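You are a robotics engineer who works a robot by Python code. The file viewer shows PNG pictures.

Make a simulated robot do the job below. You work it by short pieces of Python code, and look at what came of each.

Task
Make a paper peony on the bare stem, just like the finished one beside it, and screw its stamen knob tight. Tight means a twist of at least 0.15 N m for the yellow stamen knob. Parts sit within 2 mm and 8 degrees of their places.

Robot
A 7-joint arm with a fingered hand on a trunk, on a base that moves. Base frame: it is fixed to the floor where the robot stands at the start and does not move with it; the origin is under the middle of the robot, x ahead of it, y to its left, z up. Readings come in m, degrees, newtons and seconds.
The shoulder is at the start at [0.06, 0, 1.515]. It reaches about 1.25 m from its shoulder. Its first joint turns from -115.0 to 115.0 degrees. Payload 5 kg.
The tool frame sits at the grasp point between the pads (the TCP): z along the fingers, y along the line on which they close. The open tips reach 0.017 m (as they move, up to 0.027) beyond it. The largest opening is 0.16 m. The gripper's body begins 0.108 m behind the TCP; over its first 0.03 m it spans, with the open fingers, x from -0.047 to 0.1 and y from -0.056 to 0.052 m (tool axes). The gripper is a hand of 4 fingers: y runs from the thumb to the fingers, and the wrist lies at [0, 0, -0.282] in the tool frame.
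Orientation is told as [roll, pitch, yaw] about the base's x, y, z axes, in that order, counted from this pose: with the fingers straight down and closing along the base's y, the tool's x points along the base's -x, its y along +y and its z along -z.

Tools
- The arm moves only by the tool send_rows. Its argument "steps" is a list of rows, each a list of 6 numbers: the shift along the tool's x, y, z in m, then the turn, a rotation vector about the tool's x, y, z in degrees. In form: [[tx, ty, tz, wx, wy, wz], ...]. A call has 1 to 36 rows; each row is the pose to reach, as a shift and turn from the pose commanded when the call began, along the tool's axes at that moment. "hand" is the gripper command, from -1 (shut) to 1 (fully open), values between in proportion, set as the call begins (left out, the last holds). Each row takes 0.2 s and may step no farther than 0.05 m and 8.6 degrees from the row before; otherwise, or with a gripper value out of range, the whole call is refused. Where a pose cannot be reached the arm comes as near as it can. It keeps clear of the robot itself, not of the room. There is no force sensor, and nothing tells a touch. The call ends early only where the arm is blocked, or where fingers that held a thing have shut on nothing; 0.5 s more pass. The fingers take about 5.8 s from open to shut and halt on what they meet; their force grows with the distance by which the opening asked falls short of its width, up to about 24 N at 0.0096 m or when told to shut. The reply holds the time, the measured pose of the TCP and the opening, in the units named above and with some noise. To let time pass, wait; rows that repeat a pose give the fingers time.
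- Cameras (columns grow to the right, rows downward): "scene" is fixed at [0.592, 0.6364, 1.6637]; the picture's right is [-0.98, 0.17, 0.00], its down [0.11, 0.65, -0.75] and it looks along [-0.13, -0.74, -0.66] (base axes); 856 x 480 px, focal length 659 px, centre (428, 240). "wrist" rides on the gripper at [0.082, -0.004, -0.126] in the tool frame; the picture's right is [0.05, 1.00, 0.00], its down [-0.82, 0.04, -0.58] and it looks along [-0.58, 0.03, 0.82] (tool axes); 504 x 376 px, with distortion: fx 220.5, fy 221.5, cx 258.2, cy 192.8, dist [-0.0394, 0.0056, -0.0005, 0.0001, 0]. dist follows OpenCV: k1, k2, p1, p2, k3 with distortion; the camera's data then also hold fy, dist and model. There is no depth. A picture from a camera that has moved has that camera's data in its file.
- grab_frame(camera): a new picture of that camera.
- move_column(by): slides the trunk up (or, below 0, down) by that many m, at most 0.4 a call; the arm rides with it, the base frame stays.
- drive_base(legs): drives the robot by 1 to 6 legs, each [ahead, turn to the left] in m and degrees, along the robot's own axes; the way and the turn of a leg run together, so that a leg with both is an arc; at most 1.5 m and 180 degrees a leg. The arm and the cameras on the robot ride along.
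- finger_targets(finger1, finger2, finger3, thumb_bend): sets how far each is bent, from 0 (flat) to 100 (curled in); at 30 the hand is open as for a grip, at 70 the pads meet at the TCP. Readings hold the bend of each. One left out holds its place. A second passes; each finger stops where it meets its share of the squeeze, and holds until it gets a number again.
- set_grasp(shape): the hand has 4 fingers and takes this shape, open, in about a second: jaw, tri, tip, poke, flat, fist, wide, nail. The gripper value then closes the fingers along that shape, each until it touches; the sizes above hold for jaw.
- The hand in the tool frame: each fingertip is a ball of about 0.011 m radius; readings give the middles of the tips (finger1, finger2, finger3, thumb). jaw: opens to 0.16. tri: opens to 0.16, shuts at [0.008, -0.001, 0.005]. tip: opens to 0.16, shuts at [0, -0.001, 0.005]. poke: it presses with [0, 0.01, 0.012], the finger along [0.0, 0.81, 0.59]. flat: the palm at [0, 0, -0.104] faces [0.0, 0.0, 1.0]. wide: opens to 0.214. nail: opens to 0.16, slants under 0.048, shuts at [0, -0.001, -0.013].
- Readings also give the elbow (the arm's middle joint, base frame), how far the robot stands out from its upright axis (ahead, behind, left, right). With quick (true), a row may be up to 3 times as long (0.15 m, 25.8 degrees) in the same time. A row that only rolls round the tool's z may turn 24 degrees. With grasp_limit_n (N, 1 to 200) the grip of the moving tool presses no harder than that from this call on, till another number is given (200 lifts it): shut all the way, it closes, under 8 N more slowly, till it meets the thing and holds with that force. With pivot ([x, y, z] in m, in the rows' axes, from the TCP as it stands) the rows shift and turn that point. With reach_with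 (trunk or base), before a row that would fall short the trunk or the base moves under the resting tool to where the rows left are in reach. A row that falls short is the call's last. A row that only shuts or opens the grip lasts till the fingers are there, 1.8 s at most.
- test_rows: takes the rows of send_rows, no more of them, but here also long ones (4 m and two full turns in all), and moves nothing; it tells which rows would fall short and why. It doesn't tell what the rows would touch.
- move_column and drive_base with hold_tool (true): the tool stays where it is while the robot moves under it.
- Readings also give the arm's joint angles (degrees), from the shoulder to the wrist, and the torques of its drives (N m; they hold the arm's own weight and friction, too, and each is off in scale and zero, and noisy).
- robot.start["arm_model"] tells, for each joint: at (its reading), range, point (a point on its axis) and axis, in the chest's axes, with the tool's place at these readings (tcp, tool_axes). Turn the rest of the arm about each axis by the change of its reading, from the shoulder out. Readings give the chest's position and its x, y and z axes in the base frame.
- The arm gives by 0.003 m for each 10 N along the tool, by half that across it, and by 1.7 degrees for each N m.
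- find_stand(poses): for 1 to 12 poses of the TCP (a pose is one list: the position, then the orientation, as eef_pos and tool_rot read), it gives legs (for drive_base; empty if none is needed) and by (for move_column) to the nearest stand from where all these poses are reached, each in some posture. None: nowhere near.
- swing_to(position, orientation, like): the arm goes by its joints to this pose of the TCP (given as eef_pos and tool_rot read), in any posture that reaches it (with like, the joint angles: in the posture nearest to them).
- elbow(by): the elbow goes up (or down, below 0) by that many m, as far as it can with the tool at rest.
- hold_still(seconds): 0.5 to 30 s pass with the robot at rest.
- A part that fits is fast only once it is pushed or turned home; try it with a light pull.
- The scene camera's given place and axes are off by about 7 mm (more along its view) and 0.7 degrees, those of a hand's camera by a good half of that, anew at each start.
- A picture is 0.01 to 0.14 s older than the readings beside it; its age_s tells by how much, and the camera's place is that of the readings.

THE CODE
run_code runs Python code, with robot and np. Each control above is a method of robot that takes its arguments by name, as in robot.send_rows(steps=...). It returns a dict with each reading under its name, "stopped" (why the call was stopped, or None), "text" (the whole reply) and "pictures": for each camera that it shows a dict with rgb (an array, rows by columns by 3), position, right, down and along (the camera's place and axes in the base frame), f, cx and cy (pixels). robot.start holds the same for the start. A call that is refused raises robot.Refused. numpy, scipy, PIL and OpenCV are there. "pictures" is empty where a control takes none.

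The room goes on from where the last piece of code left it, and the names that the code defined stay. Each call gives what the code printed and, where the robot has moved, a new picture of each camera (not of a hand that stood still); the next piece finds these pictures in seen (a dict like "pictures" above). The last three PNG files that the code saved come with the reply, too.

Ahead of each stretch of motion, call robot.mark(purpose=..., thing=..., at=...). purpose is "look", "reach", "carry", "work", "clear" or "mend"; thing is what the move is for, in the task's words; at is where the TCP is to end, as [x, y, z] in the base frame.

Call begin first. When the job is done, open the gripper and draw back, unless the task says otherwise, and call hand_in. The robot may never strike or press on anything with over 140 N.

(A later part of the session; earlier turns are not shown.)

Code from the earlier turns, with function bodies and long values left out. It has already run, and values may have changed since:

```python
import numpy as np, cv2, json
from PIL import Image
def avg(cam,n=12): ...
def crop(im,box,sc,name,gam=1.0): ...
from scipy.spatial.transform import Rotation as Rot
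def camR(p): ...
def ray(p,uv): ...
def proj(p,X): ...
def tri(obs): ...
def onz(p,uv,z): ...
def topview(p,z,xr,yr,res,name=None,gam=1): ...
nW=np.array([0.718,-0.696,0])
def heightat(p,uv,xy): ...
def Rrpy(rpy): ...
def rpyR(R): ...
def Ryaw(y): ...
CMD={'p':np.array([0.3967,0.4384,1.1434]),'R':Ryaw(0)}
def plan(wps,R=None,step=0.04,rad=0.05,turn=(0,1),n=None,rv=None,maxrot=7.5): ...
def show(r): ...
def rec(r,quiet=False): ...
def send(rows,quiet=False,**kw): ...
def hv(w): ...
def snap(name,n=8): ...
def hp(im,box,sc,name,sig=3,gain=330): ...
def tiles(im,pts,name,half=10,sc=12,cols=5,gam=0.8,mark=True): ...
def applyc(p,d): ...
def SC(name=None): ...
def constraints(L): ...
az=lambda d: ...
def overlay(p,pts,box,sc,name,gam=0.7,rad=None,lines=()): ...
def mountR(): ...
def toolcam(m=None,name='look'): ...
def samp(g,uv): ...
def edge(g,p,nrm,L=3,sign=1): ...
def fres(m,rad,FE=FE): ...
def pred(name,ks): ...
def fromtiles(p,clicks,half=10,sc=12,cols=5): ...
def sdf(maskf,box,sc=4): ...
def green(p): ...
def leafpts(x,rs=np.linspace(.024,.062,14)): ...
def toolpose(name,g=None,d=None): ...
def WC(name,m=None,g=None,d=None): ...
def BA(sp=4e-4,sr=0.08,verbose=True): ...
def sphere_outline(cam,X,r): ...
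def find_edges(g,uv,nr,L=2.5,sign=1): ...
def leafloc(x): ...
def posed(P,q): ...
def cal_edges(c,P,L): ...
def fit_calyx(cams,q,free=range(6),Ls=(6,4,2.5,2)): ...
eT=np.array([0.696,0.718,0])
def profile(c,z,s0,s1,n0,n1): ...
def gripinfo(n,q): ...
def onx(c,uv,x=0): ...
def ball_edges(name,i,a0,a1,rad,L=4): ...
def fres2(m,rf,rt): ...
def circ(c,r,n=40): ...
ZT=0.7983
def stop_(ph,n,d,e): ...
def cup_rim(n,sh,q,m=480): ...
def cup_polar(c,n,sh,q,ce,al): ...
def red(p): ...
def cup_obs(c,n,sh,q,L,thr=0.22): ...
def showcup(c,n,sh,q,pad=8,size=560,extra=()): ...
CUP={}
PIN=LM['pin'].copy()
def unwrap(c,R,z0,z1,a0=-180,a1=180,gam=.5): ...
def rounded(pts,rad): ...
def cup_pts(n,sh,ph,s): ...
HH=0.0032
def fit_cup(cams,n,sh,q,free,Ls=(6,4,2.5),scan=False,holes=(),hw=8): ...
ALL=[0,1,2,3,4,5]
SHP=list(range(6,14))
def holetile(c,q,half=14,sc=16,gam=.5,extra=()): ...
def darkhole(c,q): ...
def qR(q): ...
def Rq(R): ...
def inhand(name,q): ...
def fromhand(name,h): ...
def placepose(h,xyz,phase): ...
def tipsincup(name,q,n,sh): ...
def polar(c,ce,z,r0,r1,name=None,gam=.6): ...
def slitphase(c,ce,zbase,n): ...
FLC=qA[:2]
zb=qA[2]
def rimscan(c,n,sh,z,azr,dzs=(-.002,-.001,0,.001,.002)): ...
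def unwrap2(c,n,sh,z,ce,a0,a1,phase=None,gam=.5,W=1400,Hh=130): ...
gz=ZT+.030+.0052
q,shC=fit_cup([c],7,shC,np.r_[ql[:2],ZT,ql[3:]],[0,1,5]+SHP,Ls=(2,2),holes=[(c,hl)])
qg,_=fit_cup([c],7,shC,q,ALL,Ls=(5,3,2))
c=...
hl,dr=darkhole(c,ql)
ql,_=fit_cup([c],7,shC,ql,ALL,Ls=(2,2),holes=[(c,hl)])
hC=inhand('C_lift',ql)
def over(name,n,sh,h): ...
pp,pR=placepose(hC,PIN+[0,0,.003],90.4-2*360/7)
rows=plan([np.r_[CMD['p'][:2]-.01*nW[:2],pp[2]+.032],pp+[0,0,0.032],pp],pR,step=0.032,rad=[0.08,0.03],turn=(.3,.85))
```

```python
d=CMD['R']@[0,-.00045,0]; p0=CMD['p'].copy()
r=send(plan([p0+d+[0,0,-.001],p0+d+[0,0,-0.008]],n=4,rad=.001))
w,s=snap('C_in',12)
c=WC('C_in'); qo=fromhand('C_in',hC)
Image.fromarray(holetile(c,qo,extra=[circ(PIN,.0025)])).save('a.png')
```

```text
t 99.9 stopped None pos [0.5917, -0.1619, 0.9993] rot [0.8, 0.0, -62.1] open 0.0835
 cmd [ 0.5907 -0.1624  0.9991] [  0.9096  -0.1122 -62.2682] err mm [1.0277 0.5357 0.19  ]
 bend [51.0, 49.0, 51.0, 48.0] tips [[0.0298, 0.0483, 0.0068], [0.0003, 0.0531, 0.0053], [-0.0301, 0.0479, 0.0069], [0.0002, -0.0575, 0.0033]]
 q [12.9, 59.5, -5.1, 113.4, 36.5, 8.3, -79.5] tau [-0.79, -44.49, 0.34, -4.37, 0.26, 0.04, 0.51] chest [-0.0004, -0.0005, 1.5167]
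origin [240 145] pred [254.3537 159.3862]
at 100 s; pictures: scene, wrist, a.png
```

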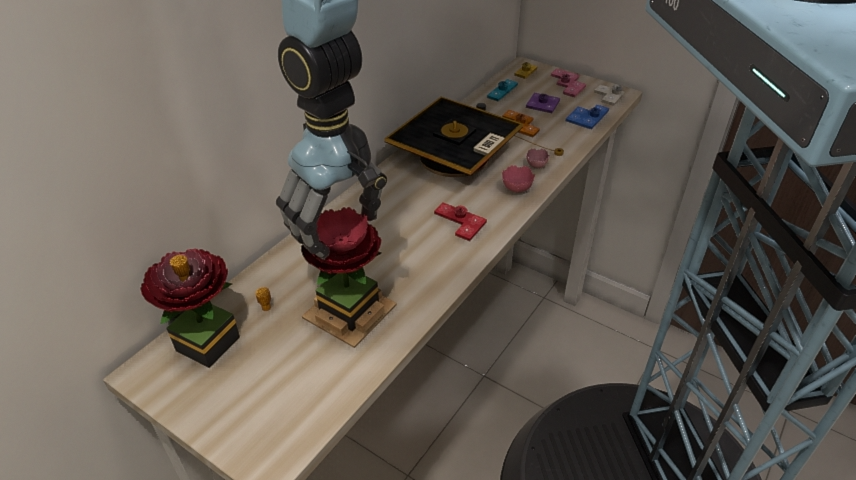

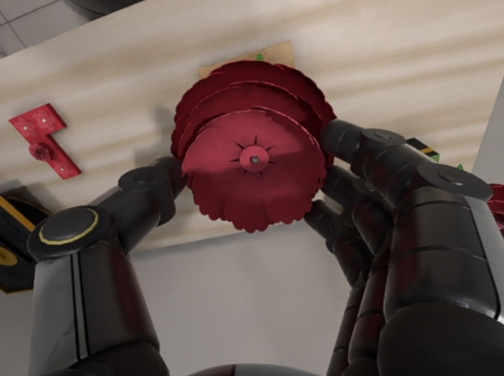

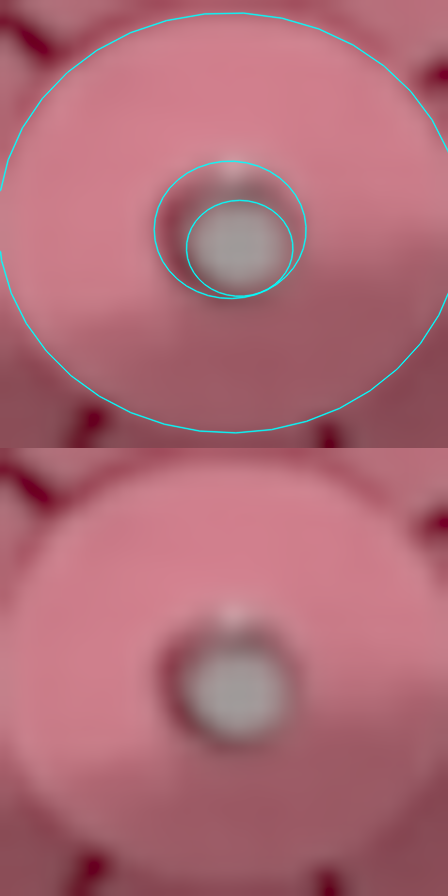

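```python
r=send(plan([CMD['p']-0.8*d+[0,0,-0.005]],n=2),quiet=True)
robot.mark(purpose='clear',thing='third petal ring of the paper peony',at=[CMD['p'][0],CMD['p'][1],1.03])
r=send([[0]*6],hand=hv(0.102),grasp_limit_n=200)
w,s=snap('C_rel',12)
c=WC('C_rel'); qCs=np.r_[PIN[:2],0.9455,0,0,90.4]
Image.fromarray(np.hstack([showcup(c,7,shC,qCs,size=700,pad=40),showcup(SC('C_rel'),7,shC,qCs,size=700,pad=20)])).save('a.png')
print('phase',slitphase(c,PIN,.9455,7),slitphase(WC('C_in'),PIN,.9645,7),90.4%(360/7))
Image.fromarray(holetile(c,qCs,half=20,sc=11,extra=[circ(PIN,.0025)])).save('b.png')
for k in 'DE': print(k,CUP[k]['q'][:3]@eT,CUP[k]['q'][:3]@nW)
P=onz(SC(),(559,152),.803); print('bead',P@eT,P@nW)
P=onz(SC(),(487,221),.803); print('redL',P@eT,P@nW)
topview(SC(),ZT+.02,(0,0.5),(-0.8,-0.3),0.0005,'c.png',.8)
```

```text
t 102.2 stopped None pos [0.5914, -0.1616, 0.9948] rot [0.8, 0.0, -62.2] open 0.1005
 cmd [ 0.591  -0.1623  0.9941] [  0.9096  -0.1122 -62.2682] err mm [0.4091 0.6682 0.6843]
 bend [45.0, 45.0, 45.0, 45.0] tips [[0.0302, 0.0612, 0.0065], [0.0001, 0.0608, 0.0062], [-0.0301, 0.061, 0.0074], [0.0005, -0.0639, 0.0037]]
 q [13.1, 60.1, -4.8, 113.0, 36.4, 7.9, -79.4] tau [-0.83, -43.75, 0.83, -4.28, 0.25, 0.17, 0.45] chest [-0.0005, -0.0004, 1.5167]
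phase 41.214285714285715 38.714285714285715 38.971428571428575
origin [234 131] pred [254.471  151.4638]
D -0.18133880059374727 0.45597636414788534
E -0.2898614350571435 0.4628294115584941
bead -0.3630721858131791 0.4424550866743396
redL -0.053306368506540476 0.45644683711593914
at 102 s; pictures: scene, wrist, a.png, b.png, c.png
```

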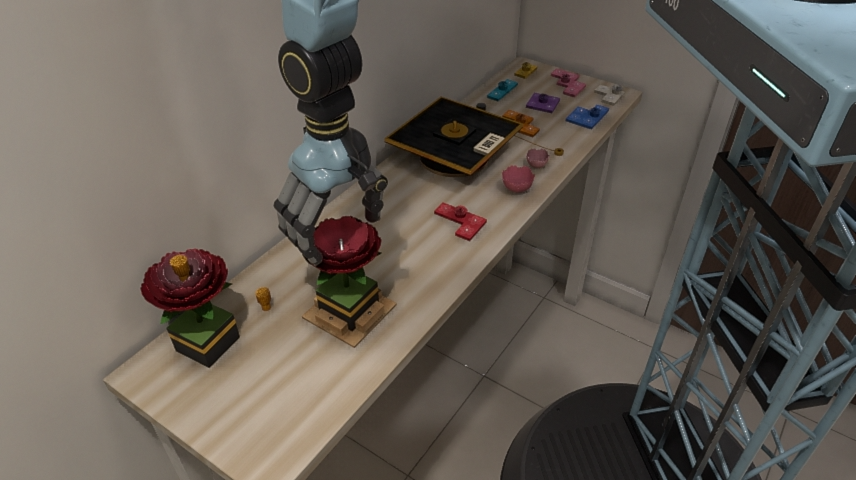

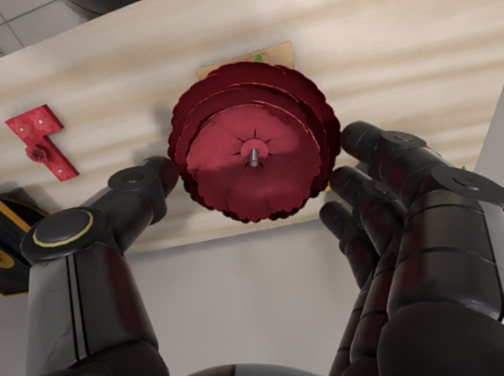

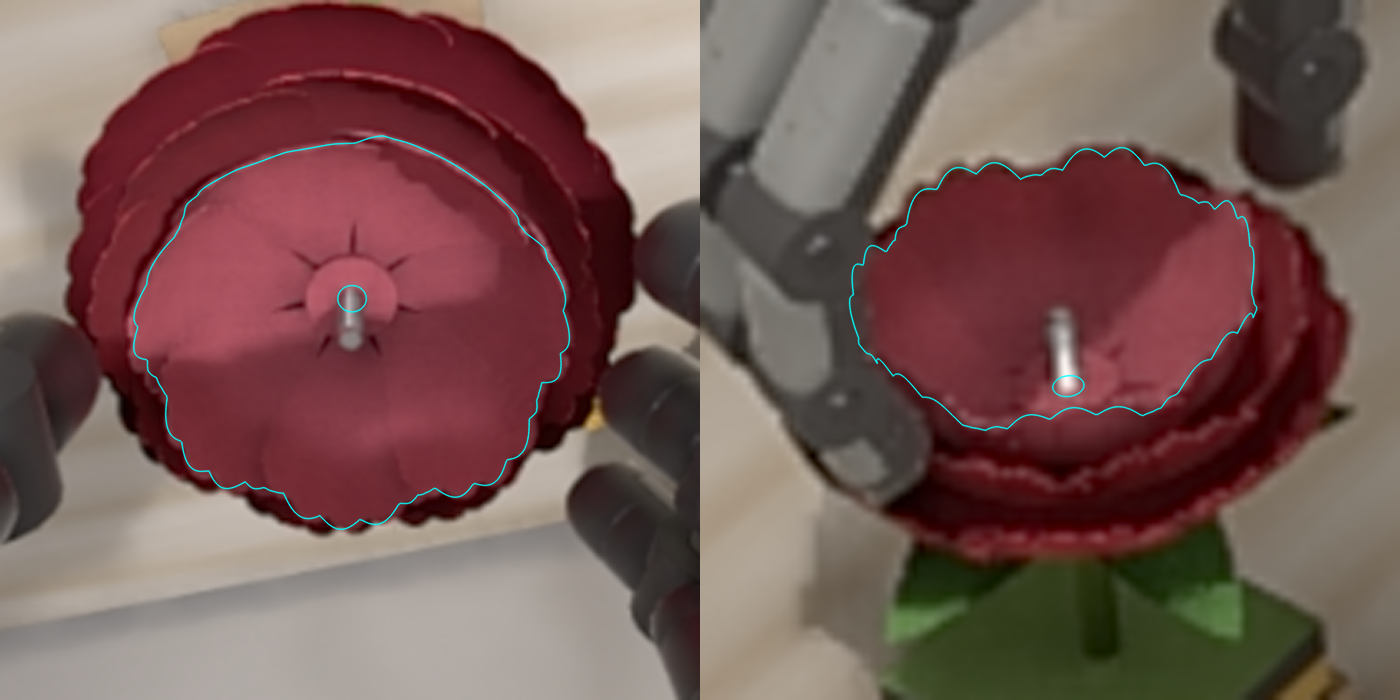

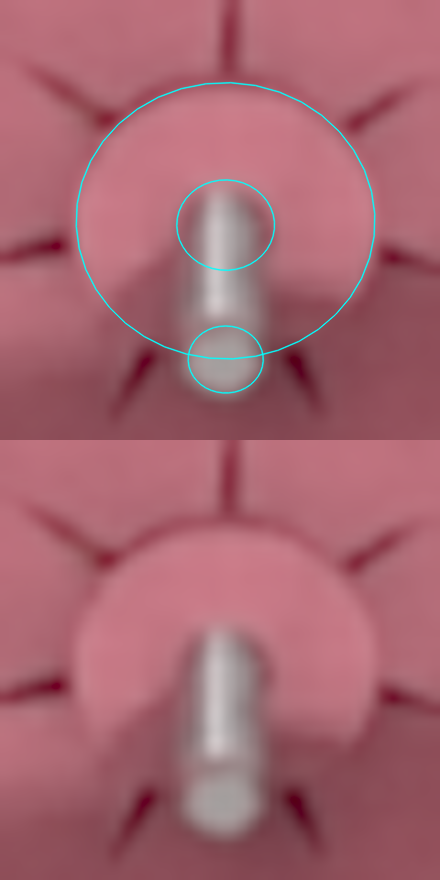

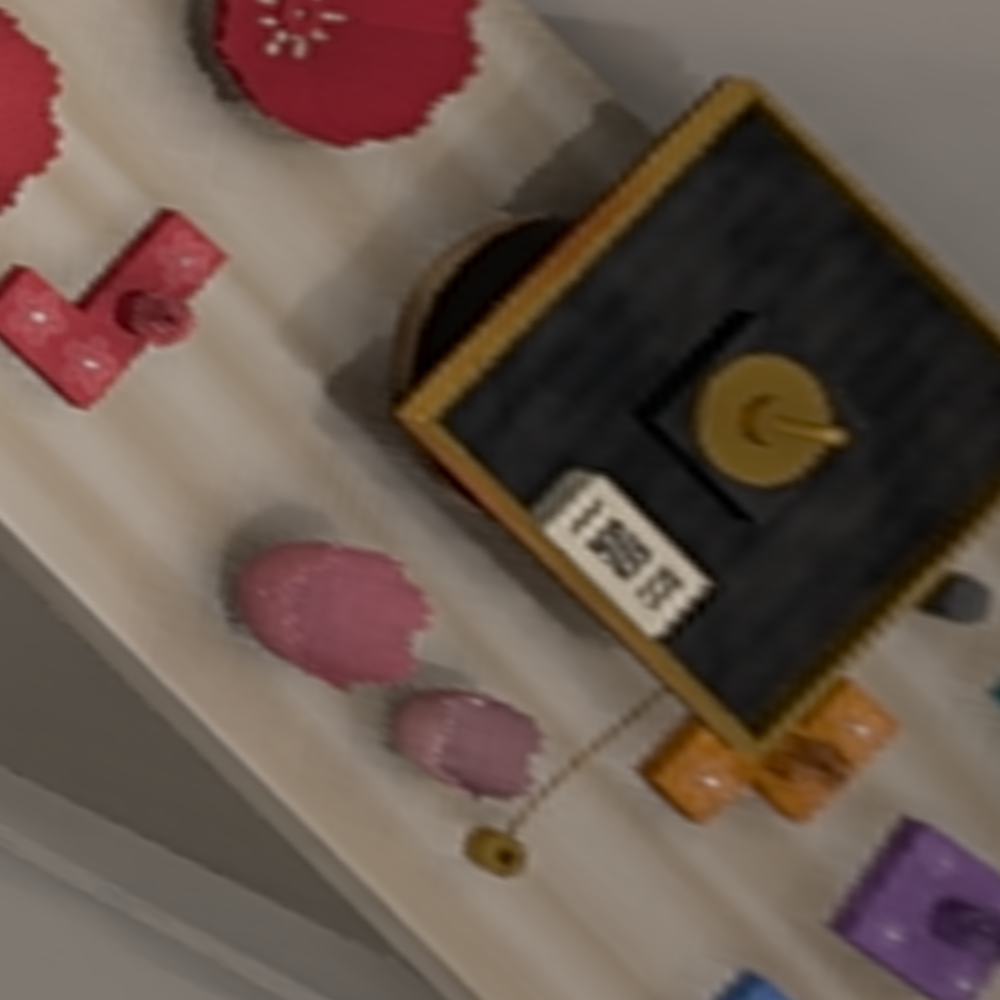

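```python
D=CUP['D']['q'][:2]+[0,-.003]; RD=Ryaw(-44)@Rot.from_euler('x',-1.3,degrees=True).as_matrix()
robot.mark(purpose='reach',thing='fourth petal ring of the paper peony',at=[*D,0.84])
rows=plan([np.r_[CMD['p'][:2],1.04],np.r_[D+[.03,.02],1.0],np.r_[D,0.895]],RD,step=0.045,rad=[0.03,0.07],turn=(.1,.8))
print(robot.test_rows(steps=rows.tolist())['text']); print((CMD['p']+rows[:,:3]@CMD['R'].T)[:6])
r=send(rows,hand=hv(0.082))
w,s=snap('D_pre')
c=WC('D_pre'); crop(w['rgbf'],(150,60,330,200),7,'a.png',.7)
```

```text
every row is in reach
fingertips at the last pose, as now bent (base frame): [[0.222, -0.386, 0.89], [0.244, -0.407, 0.891], [0.266, -0.428, 0.89], [0.157, -0.497, 0.891]]
[[ 0.591  -0.1623  1.0061]
 [ 0.59   -0.163   1.0252]
 [ 0.5737 -0.1752  1.0375]
 [ 0.549  -0.1936  1.0353]
 [ 0.5207 -0.2147  1.0322]
 [ 0.4895 -0.2379  1.0287]]
t 106.3 stopped None pos [0.201, -0.4497, 0.8953] rot [1.4, 0.0, -44.3] open 0.0824
 cmd [ 0.2012 -0.4506  0.895 ] [  1.3   0.  -44. ] err mm [-0.1913  0.8877  0.3   ]
 bend [50.0, 50.0, 50.0, 49.0] tips [[0.0293, 0.0518, 0.0063], [-0.0005, 0.051, 0.0054], [-0.03, 0.0511, 0.0064], [0.0004, -0.054, 0.0029]]
 q [74.4, 70.8, 1.1, 115.7, -1.9, -5.8, -117.9] tau [-1.77, -43.92, 2.03, -0.63, 0.26, 0.17, 0.56] chest [-0.0008, -0.0006, 1.5165]
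at 106 s; pictures: scene, wrist, a.png
```

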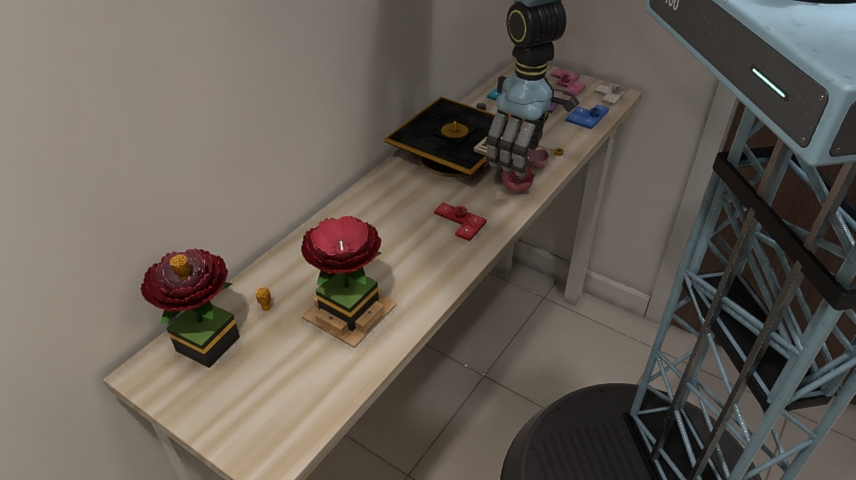

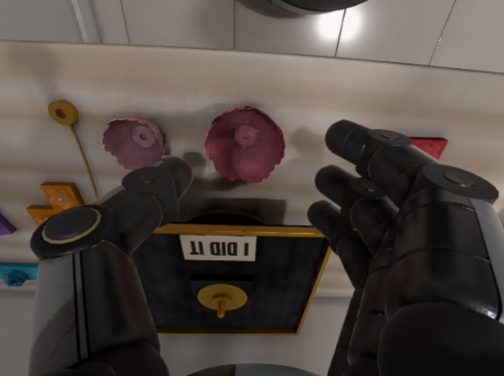

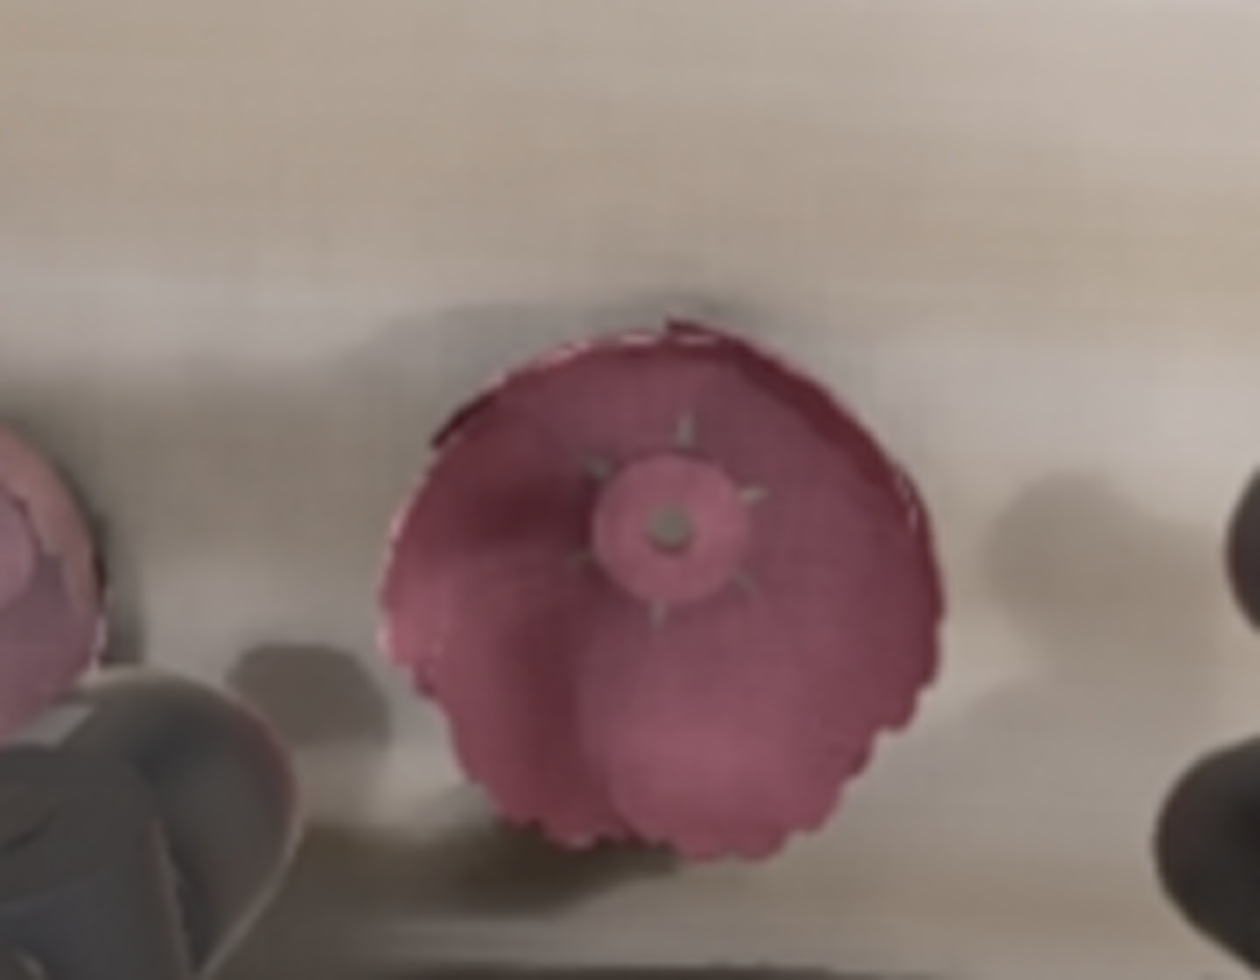

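```python
hD=np.array([150+670/7,60+528/7]); XD=onz(c,hD,ZT+HH); print(XD,slitphase(c,XD,ZT,6))
q,shD=fit_cup([c,SC()],6,[.034,.041,95,.15,.06,.001,-.0005,.5],[*XD[:2],ZT,0,0,40],[0,1,5,6,7,8,9,10],Ls=(4,3,2),holes=[(c,hD)])
q,shD=fit_cup([c,SC()],6,shD,q,[0,1,5]+SHP,Ls=(2,2),holes=[(c,hD)]); CUP['D']=dict(n=6,q=q,sh=shD)
crop(w['rgbf'],(95,110,175,175),12,'b.png',.7)
qE0=np.r_[onz(c,(143.5,136.5),ZT+HH)[:2],ZT,0,0,2]; hE,_=darkhole(c,qE0); print(hE)
qE,shE=fit_cup([c,SC()],5,[.0243,.035,100,.15,.06,.001,-.0005,.5],qE0,[0,1,5,6,7,8,9,10],Ls=(4,3,2),holes=[(c,hE)],scan=True); CUP['E']=dict(n=5,q=qE,sh=shE)
Image.fromarray(np.vstack([np.hstack([showcup(cc,6,shD,q) for cc in (c,SC())]),np.hstack([showcup(cc,5,shE,qE) for cc in (c,SC())])])).save('a.png')
o=[]
for k,i,ph in [('D',3,51.3+68.5),('E',4,51.3+91)]:
    for cc,azr in [(WC('look'),(-140,50)),(SC(),(-170,20)),(SC(),(10,200))]: o.append(unwrap2(cc,CUP[k]['n'],CUP[k]['sh'],zb+.0038*i,FLC,*azr,ph,Hh=170))
Image.fromarray(np.vstack(o)).save('c.png')
```

```text
[ 0.1986 -0.4598  0.8015] 39.0
fit q [ 0.1987 -0.4597  0.7983  0.      0.     39.7065] sh [ 0.0345  0.0395 87.9269  0.1431  0.055   0.001  -0.0005  0.5   ] med 0.51 [209, 210] [array([ 0.17, -0.  ])]
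fit q [ 0.1987 -0.4597  0.7983  0.      0.     40.0168] sh [ 0.0346  0.039  85.7426  0.1472  0.0521  0.0007 -0.0012  0.5046] med 0.57 [212, 217] [array([ 0.17, -0.02])]
[143.4992 136.8985]
fit q [ 0.1309 -0.5371  0.7983  0.      0.     -0.451 ] sh [  0.0251   0.03   103.1911   0.1682   0.07     0.001   -0.0005   0.5   ] med 0.73 [133, 193] [array([-0.06, -0.13])]
at 106 s; pictures: b.png, a.png, c.png
```

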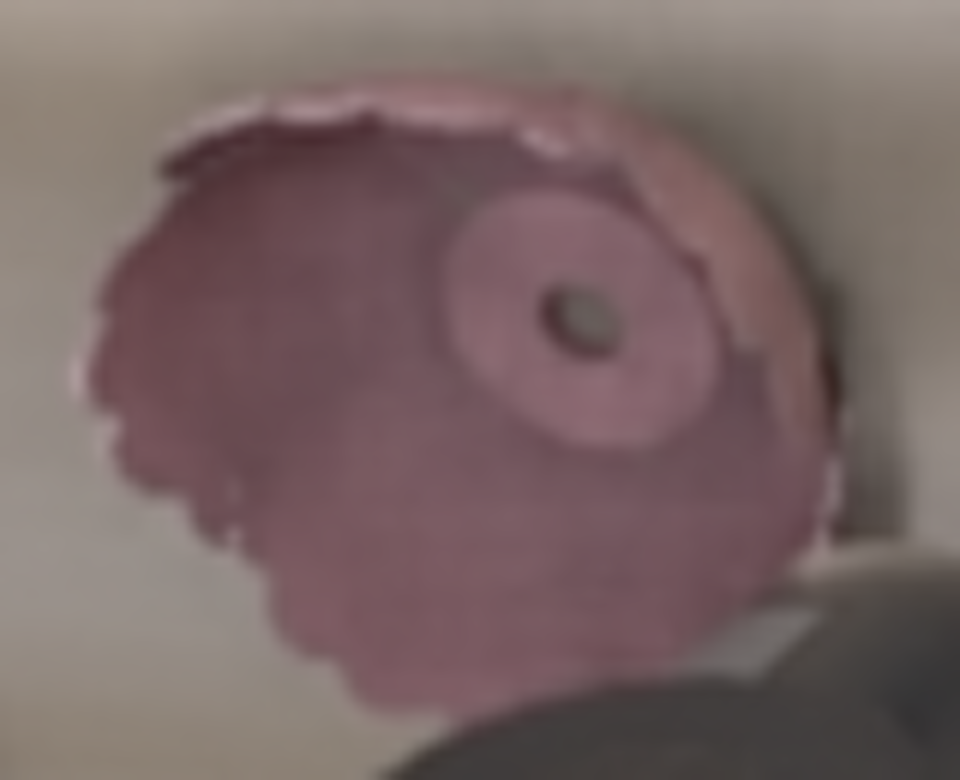

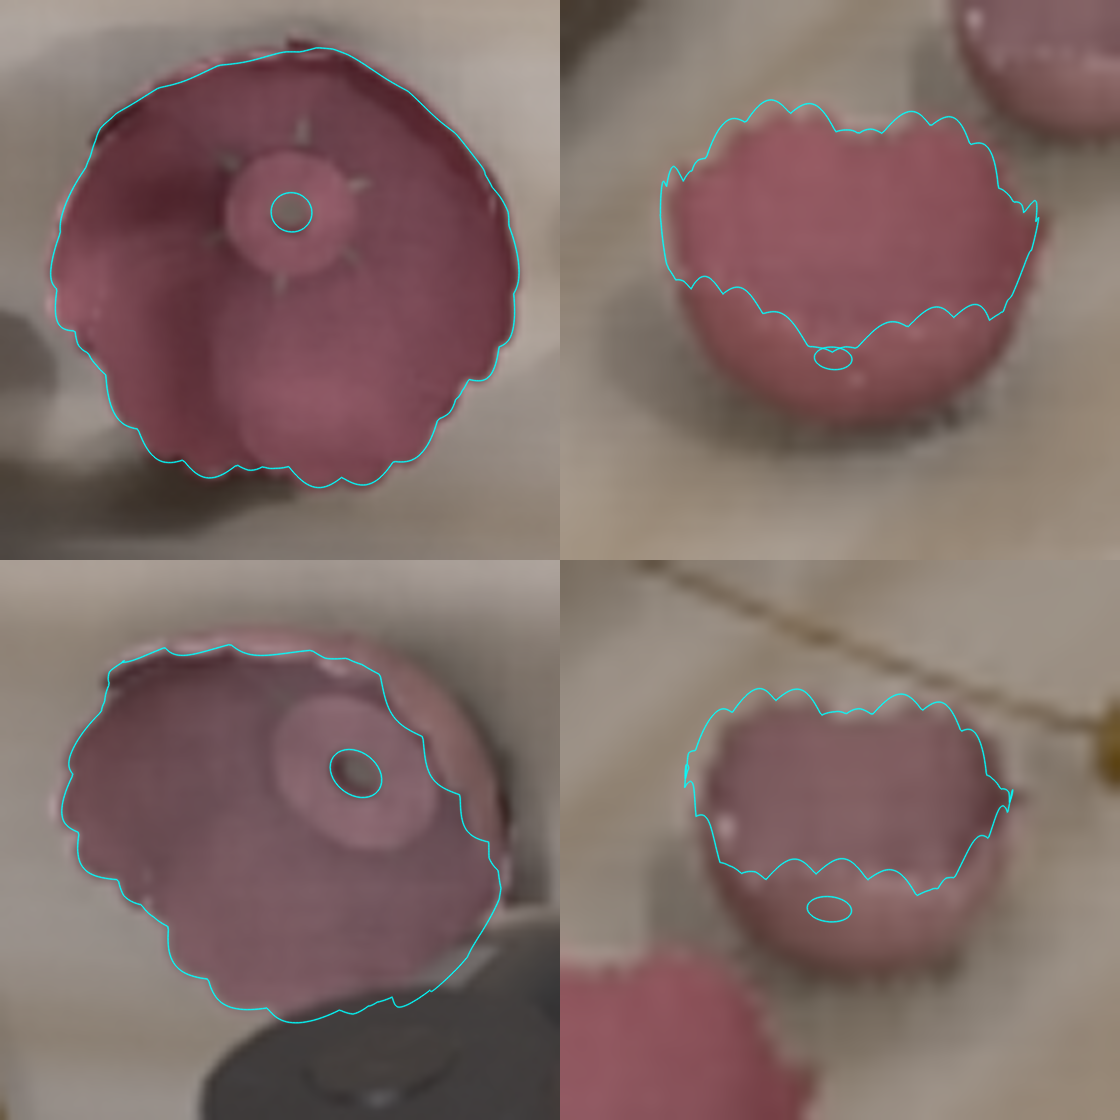

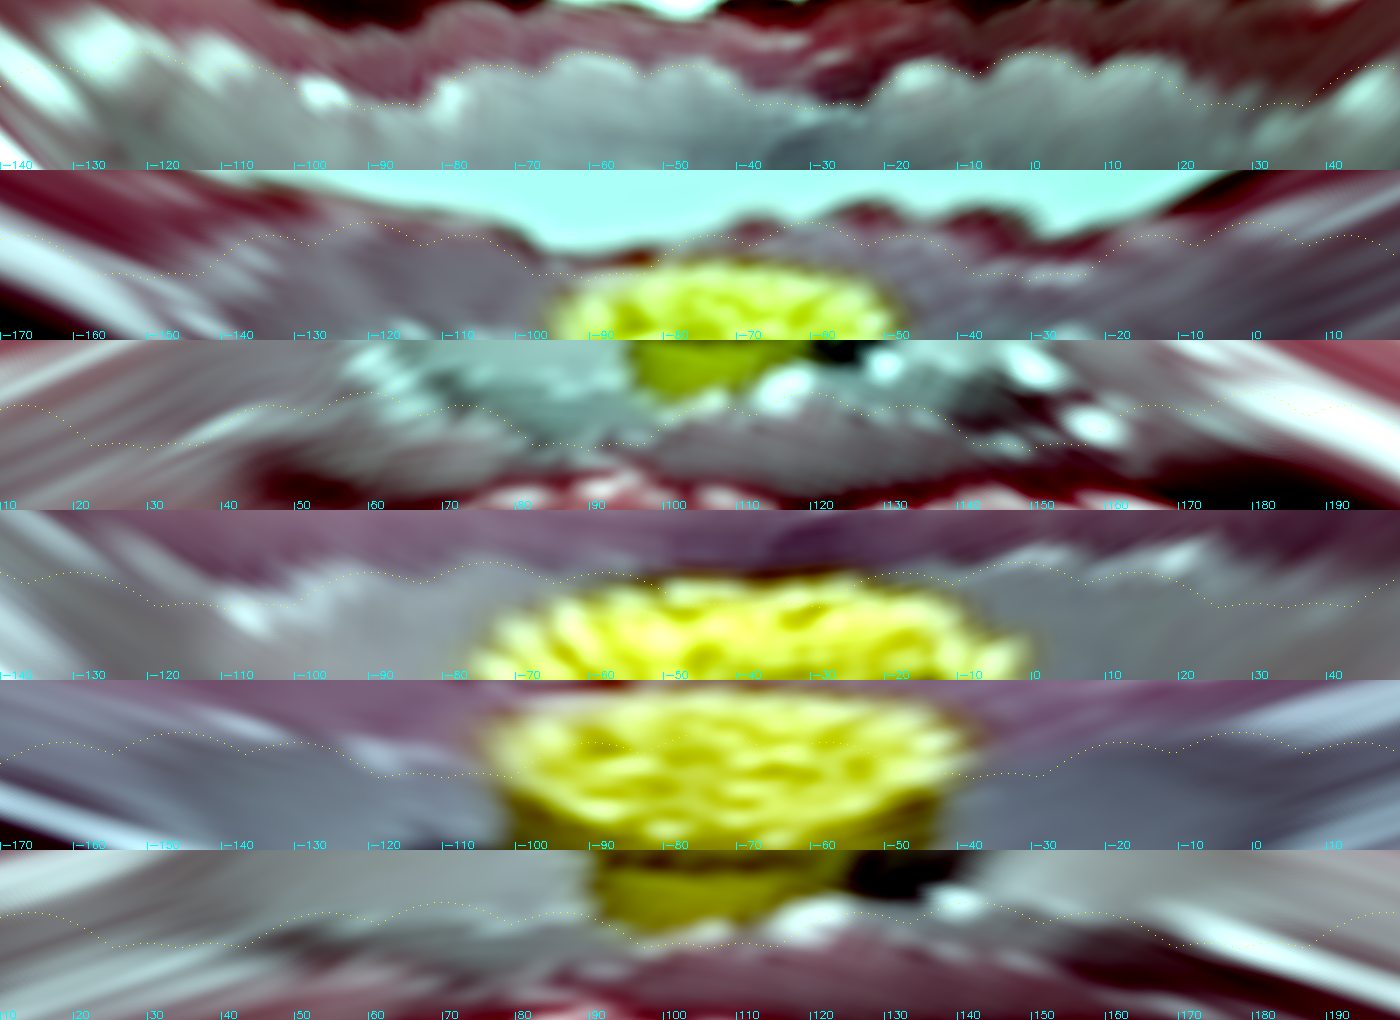

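```python
q,shD=fit_cup([c],6,shD,CUP['D']['q'],[0,1,5,6,7],Ls=(2,2),holes=[(c,hD)])
RD=Ryaw(-50.3)@Rot.from_euler('x',-1.5,degrees=True).as_matrix(); gz=ZT+shD[1]-.0045+.0048
robot.mark(purpose='reach',thing='fourth petal ring of the paper peony',at=[*q[:2],gz])
r=send(plan([np.r_[q[:2],0.872],np.r_[q[:2],gz]],RD,step=0.014,turn=(0,.6)))
w,s=snap('D_low')
c=WC('D_low'); ql,_=fit_cup([c],6,shD,q,[0,1,2,5],Ls=(4,2))
hl,dr=darkhole(c,ql); print(hl,dr)
Image.fromarray(holetile(c,ql)).save('b.png'); tipsincup('D_low',ql,6,shD)
Image.fromarray(showcup(c,6,shD,ql,size=900,pad=40)).save('a.png')
```

```text
fit q [ 0.1987 -0.4597  0.7983  0.      0.     40.3314] sh [ 0.0346  0.0396 85.7426  0.1472  0.0521  0.0007 -0.0012  0.5046] med 0.3 [212] [array([0.16, 0.  ])]
t 107.8 stopped None pos [0.1986, -0.4607, 0.8394] rot [1.6, 0.3, -50.2] open 0.0824
 cmd [ 0.1987 -0.4597  0.8382] [  1.5   0.  -50.3] err mm [-0.0861 -0.9817  1.188 ]
 bend [50.0, 50.0, 50.0, 49.0] tips [[0.0293, 0.0518, 0.0063], [-0.0005, 0.051, 0.0054], [-0.03, 0.0511, 0.0064], [0.0004, -0.054, 0.0029]]
 q [75.2, 77.3, 1.2, 109.5, -0.4, -5.9, -114.3] tau [-0.9, -42.98, 2.74, -0.58, 0.09, 0.26, 0.55] chest [-0.0007, -0.0007, 1.5166]
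fit q [ 0.199  -0.4605  0.797   0.      0.     39.2306]  med 0.37 [164] []
[254.3183 157.7753] -0.20803064531465365
origin [240 143] pred [254.3395 157.2391]
D_low 0 rho 60.2 z 36.3 rel az -29.5 dist 25.8 at rho 35.0 z 31.6
D_low 1 rho 51.3 z 37.2 rel az 0.8 dist 16.8 at rho 34.5 z 38.0
D_low 2 rho 59.2 z 36.1 rel az -29.1 dist 24.8 at rho 35.0 z 31.6
D_low 3 rho 53.7 z 37.0 rel az -0.8 dist 19.2 at rho 34.5 z 38.1
at 108 s; pictures: scene, wrist, b.png, a.png
```

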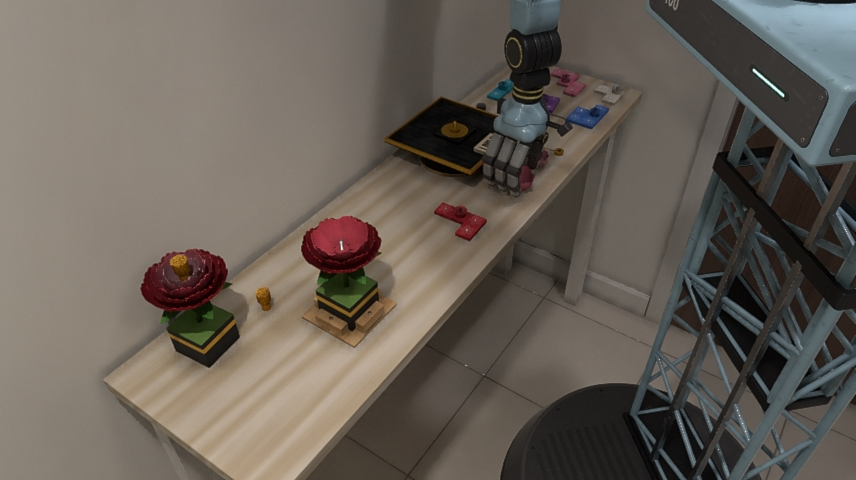

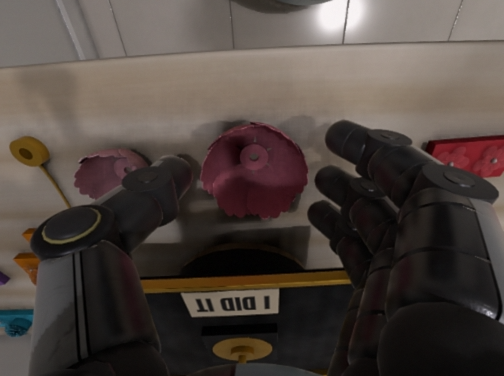

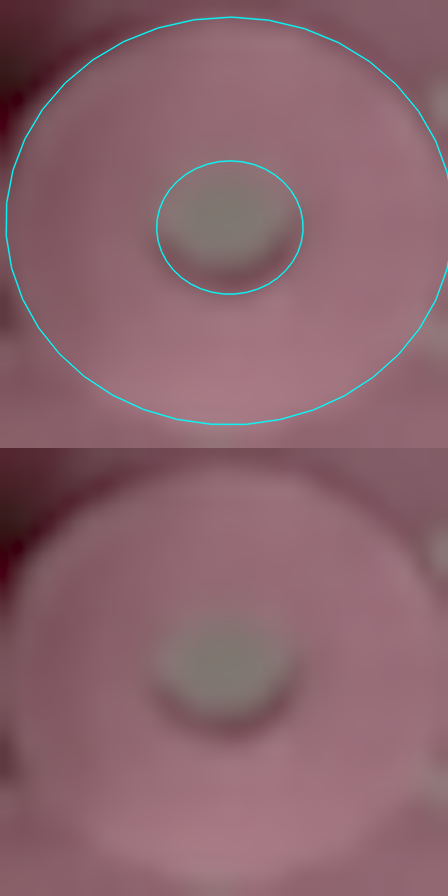

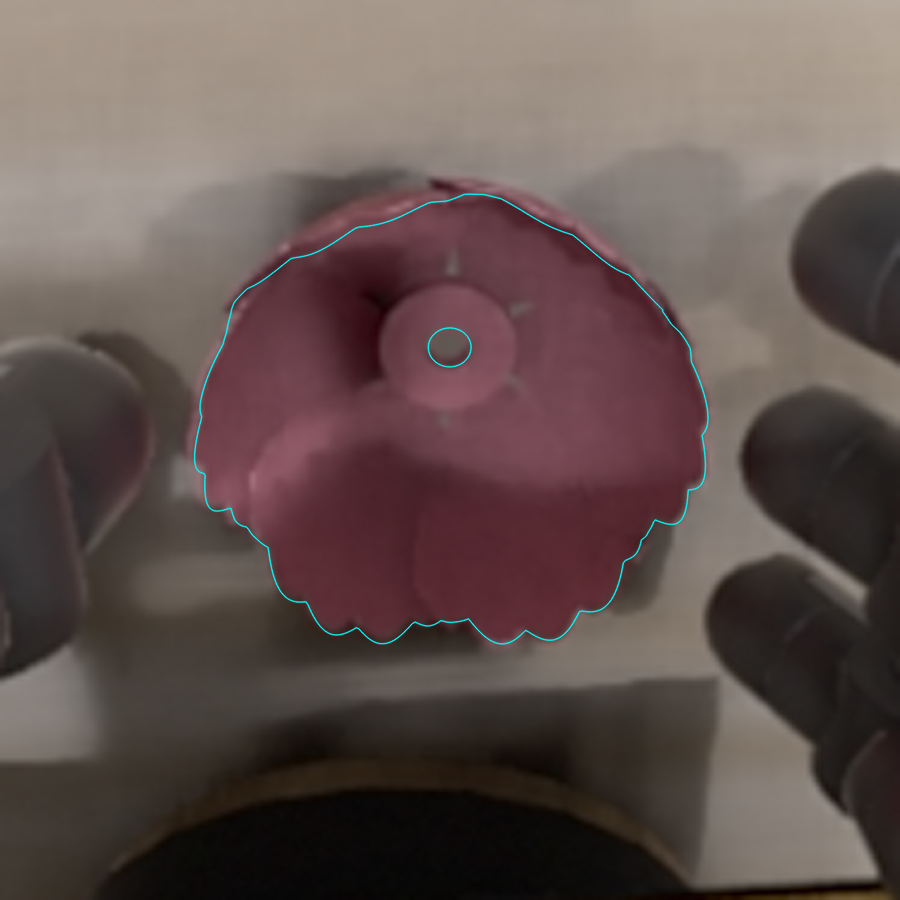

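```python
EDGE={'mode':'chroma'}
def cup_obs(c,n,sh,q,L,thr=0.22):
    ce=proj(c,q[:3]+[0,0,sh[1]*.6])[0]; al=np.linspace(0,2*np.pi,240,endpoint=False); D=np.c_[np.cos(al),np.sin(al)]
    a=c['rgbf']; g=a[...,1] if EDGE['mode']=='g' else 2.5*(a[...,1]-.65*a[...,0]-.35*a[...,2])
    rm=cup_polar(c,n,sh,q,ce,al); e,mx,ok=find_edges(g,ce+D*rm[:,None],D,L); G=red(c)
    ok&=(mx>5)&(samp(G,e-2.5*D)>thr)&(samp(G,e+3*D)<thr+.05)&(e.min(1)>2)
    return ce,al[ok],np.linalg.norm(e-ce,axis=1)[ok]
hl=np.array([240+226/16,143+228/16])
q,shD=fit_cup([c],6,shD,np.r_[ql[:2],ZT,ql[3:]],[0,1,5]+SHP[:6],Ls=(3,2.5),holes=[(c,hl)]); CUP['D']=dict(n=6,q=q,sh=shD)
i0=showcup(c,6,shD,q,size=700,pad=20)
r=send([np.r_[np.array([0,0,-.001])@CMD['R'],0,0,0]]*2,hand=hv(0.05),grasp_limit_n=4)
w,s=snap('D_grip')
c=WC('D_grip'); qg,_=fit_cup([c],6,shD,q,ALL,Ls=(5,3,2.5)); tipsincup('D_grip',qg,6,shD)
Image.fromarray(np.hstack([i0,showcup(c,6,shD,qg,size=700,pad=20)])).save('a.png')
```

```text
fit q [ 0.1985 -0.4601  0.7983  0.      0.     39.1829] sh [ 0.0351  0.038  88.8538  0.1548  0.0524  0.0008 -0.0012  0.5046] med 0.34 [239] [array([ 0.07, -0.  ])]
t 109.0 stopped None pos [0.1996, -0.4603, 0.8378] rot [1.6, 0.3, -50.2] open 0.0667
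 cmd [ 0.1987 -0.4597  0.8372] [  1.5   0.  -50.3] err mm [ 0.9139 -0.5817  0.588 ]
 bend [54.0, 53.0, 54.0, 53.0] tips [[0.0297, 0.0421, 0.0055], [-0.0003, 0.0447, 0.0064], [-0.0305, 0.0425, 0.0055], [0.0002, -0.0473, 0.0046]]
 q [75.2, 77.4, 1.2, 109.4, -0.5, -6.0, -114.3] tau [-0.9, -43.23, 2.9, -0.24, 0.15, 0.28, 0.53] chest [-0.0007, -0.0008, 1.5165]
fit q [ 0.2003 -0.4601  0.7976 -0.5939 -1.5423 38.6282]  med 0.33 [223] []
D_grip 0 rho 51.5 z 35.5 rel az -23.0 dist 17.1 at rho 34.8 z 33.5
D_grip 1 rho 44.3 z 33.8 rel az 1.4 dist 9.4 at rho 34.9 z 34.2
D_grip 2 rho 51.7 z 33.9 rel az 25.6 dist 16.4 at rho 35.8 z 30.1
D_grip 3 rho 47.7 z 34.6 rel az 0.2 dist 12.8 at rho 35.0 z 35.1
at 109 s; pictures: scene, wrist, a.png
```

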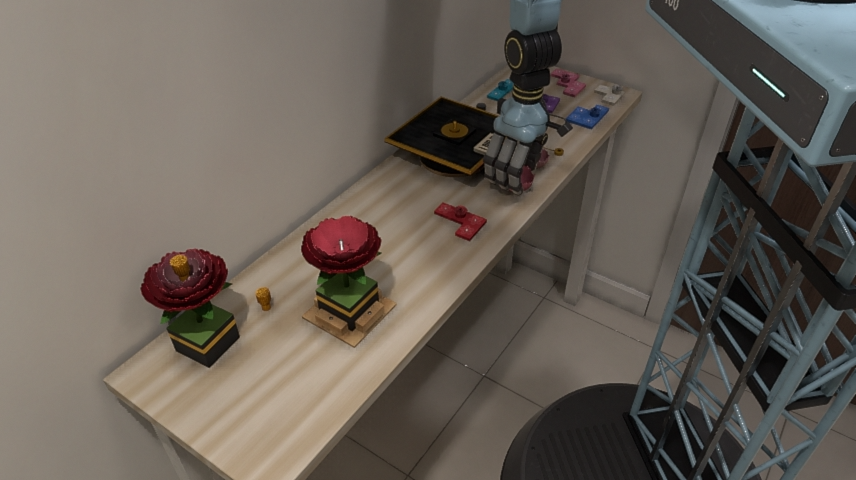

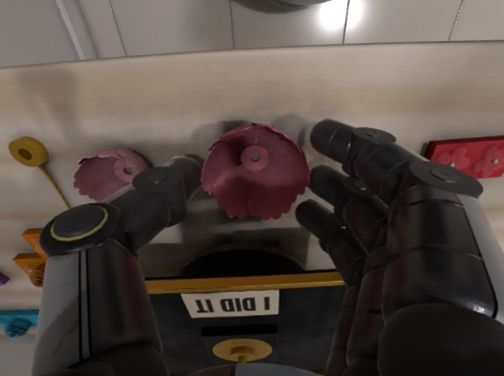

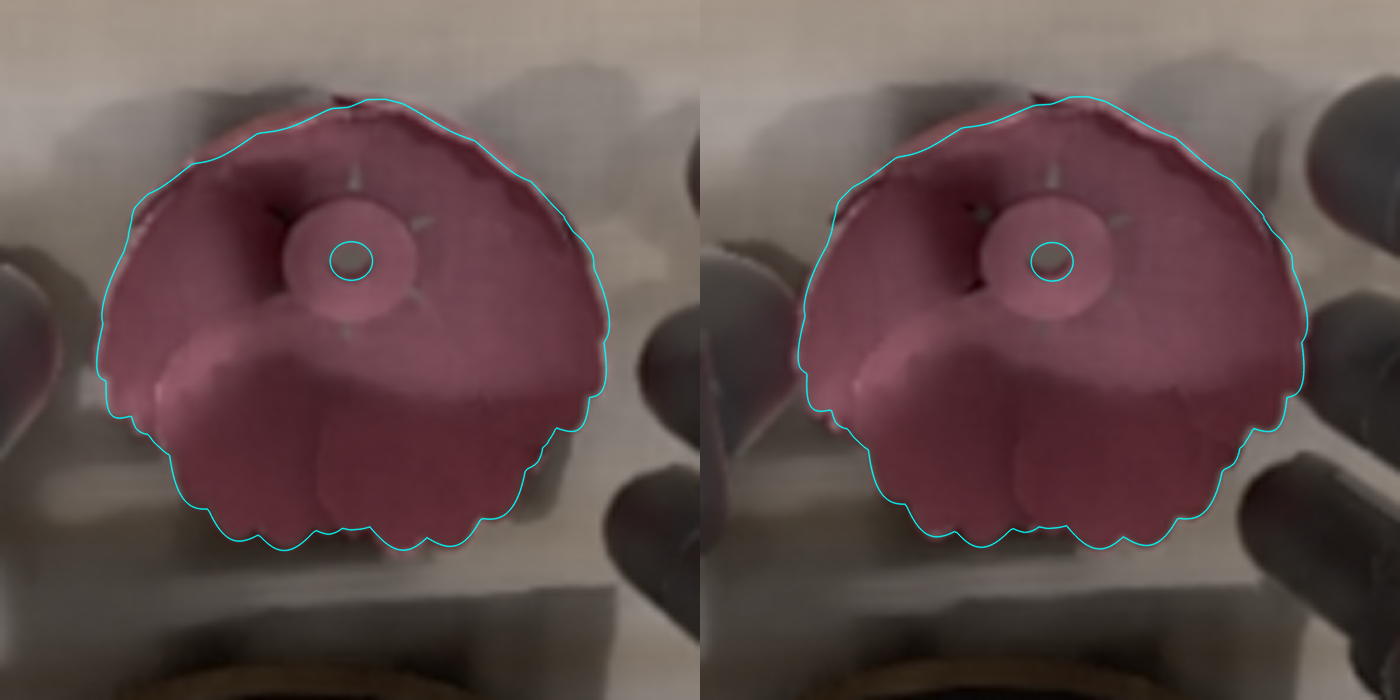

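```python
hD_=inhand('D_grip',qg)
robot.mark(purpose='carry',thing='fourth petal ring of the paper peony',at=[PIN[0],PIN[1],1.0])
r=send([np.r_[np.array([0,0,z])@CMD['R'],0,0,0] for z in (0.0005,0.002,0.006,0.012,0.02)])
w,s=snap('D_lift',12)
c=WC('D_lift'); ql,_=fit_cup([c],6,shD,fromhand('D_lift',hD_),ALL,Ls=(7,5,3,2.5)); tipsincup('D_lift',ql,6,shD)
Image.fromarray(showcup(c,6,shD,ql,size=900,pad=40)).save('a.png'); Image.fromarray(holetile(c,ql,half=16,sc=14)).save('b.png')
```

```text
t 110.3 stopped None pos [0.2001, -0.4596, 0.859] rot [1.6, 0.2, -50.2] open 0.0664
 cmd [ 0.1987 -0.4597  0.8572] [  1.5   0.  -50.3] err mm [1.4139 0.1183 1.788 ]
 bend [54.0, 52.0, 54.0, 53.0] tips [[0.0297, 0.0421, 0.0055], [0.0005, 0.0457, 0.0067], [-0.0305, 0.0425, 0.0055], [0.0002, -0.0473, 0.0046]]
 q [75.1, 75.1, 1.2, 111.4, -0.8, -5.7, -113.9] tau [-1.06, -43.2, 2.44, -1.13, 0.15, 0.26, 0.57] chest [-0.0007, -0.0005, 1.5165]
fit q [ 0.2007 -0.4602  0.8175 -0.8125 -1.9669 38.7605]  med 0.36 [223] []
D_lift 0 rho 51.4 z 35.6 rel az -23.1 dist 17.1 at rho 34.8 z 33.9
D_lift 1 rho 45.3 z 33.5 rel az 2.3 dist 10.3 at rho 35.0 z 34.5
D_lift 2 rho 51.6 z 33.6 rel az 25.5 dist 16.2 at rho 35.8 z 30.1
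D_lift 3 rho 47.8 z 34.8 rel az 0.1 dist 12.8 at rho 35.0 z 35.8
origin [240 143] pred [256.0643 159.0352]
at 110 s; pictures: scene, wrist, a.png, b.png
```

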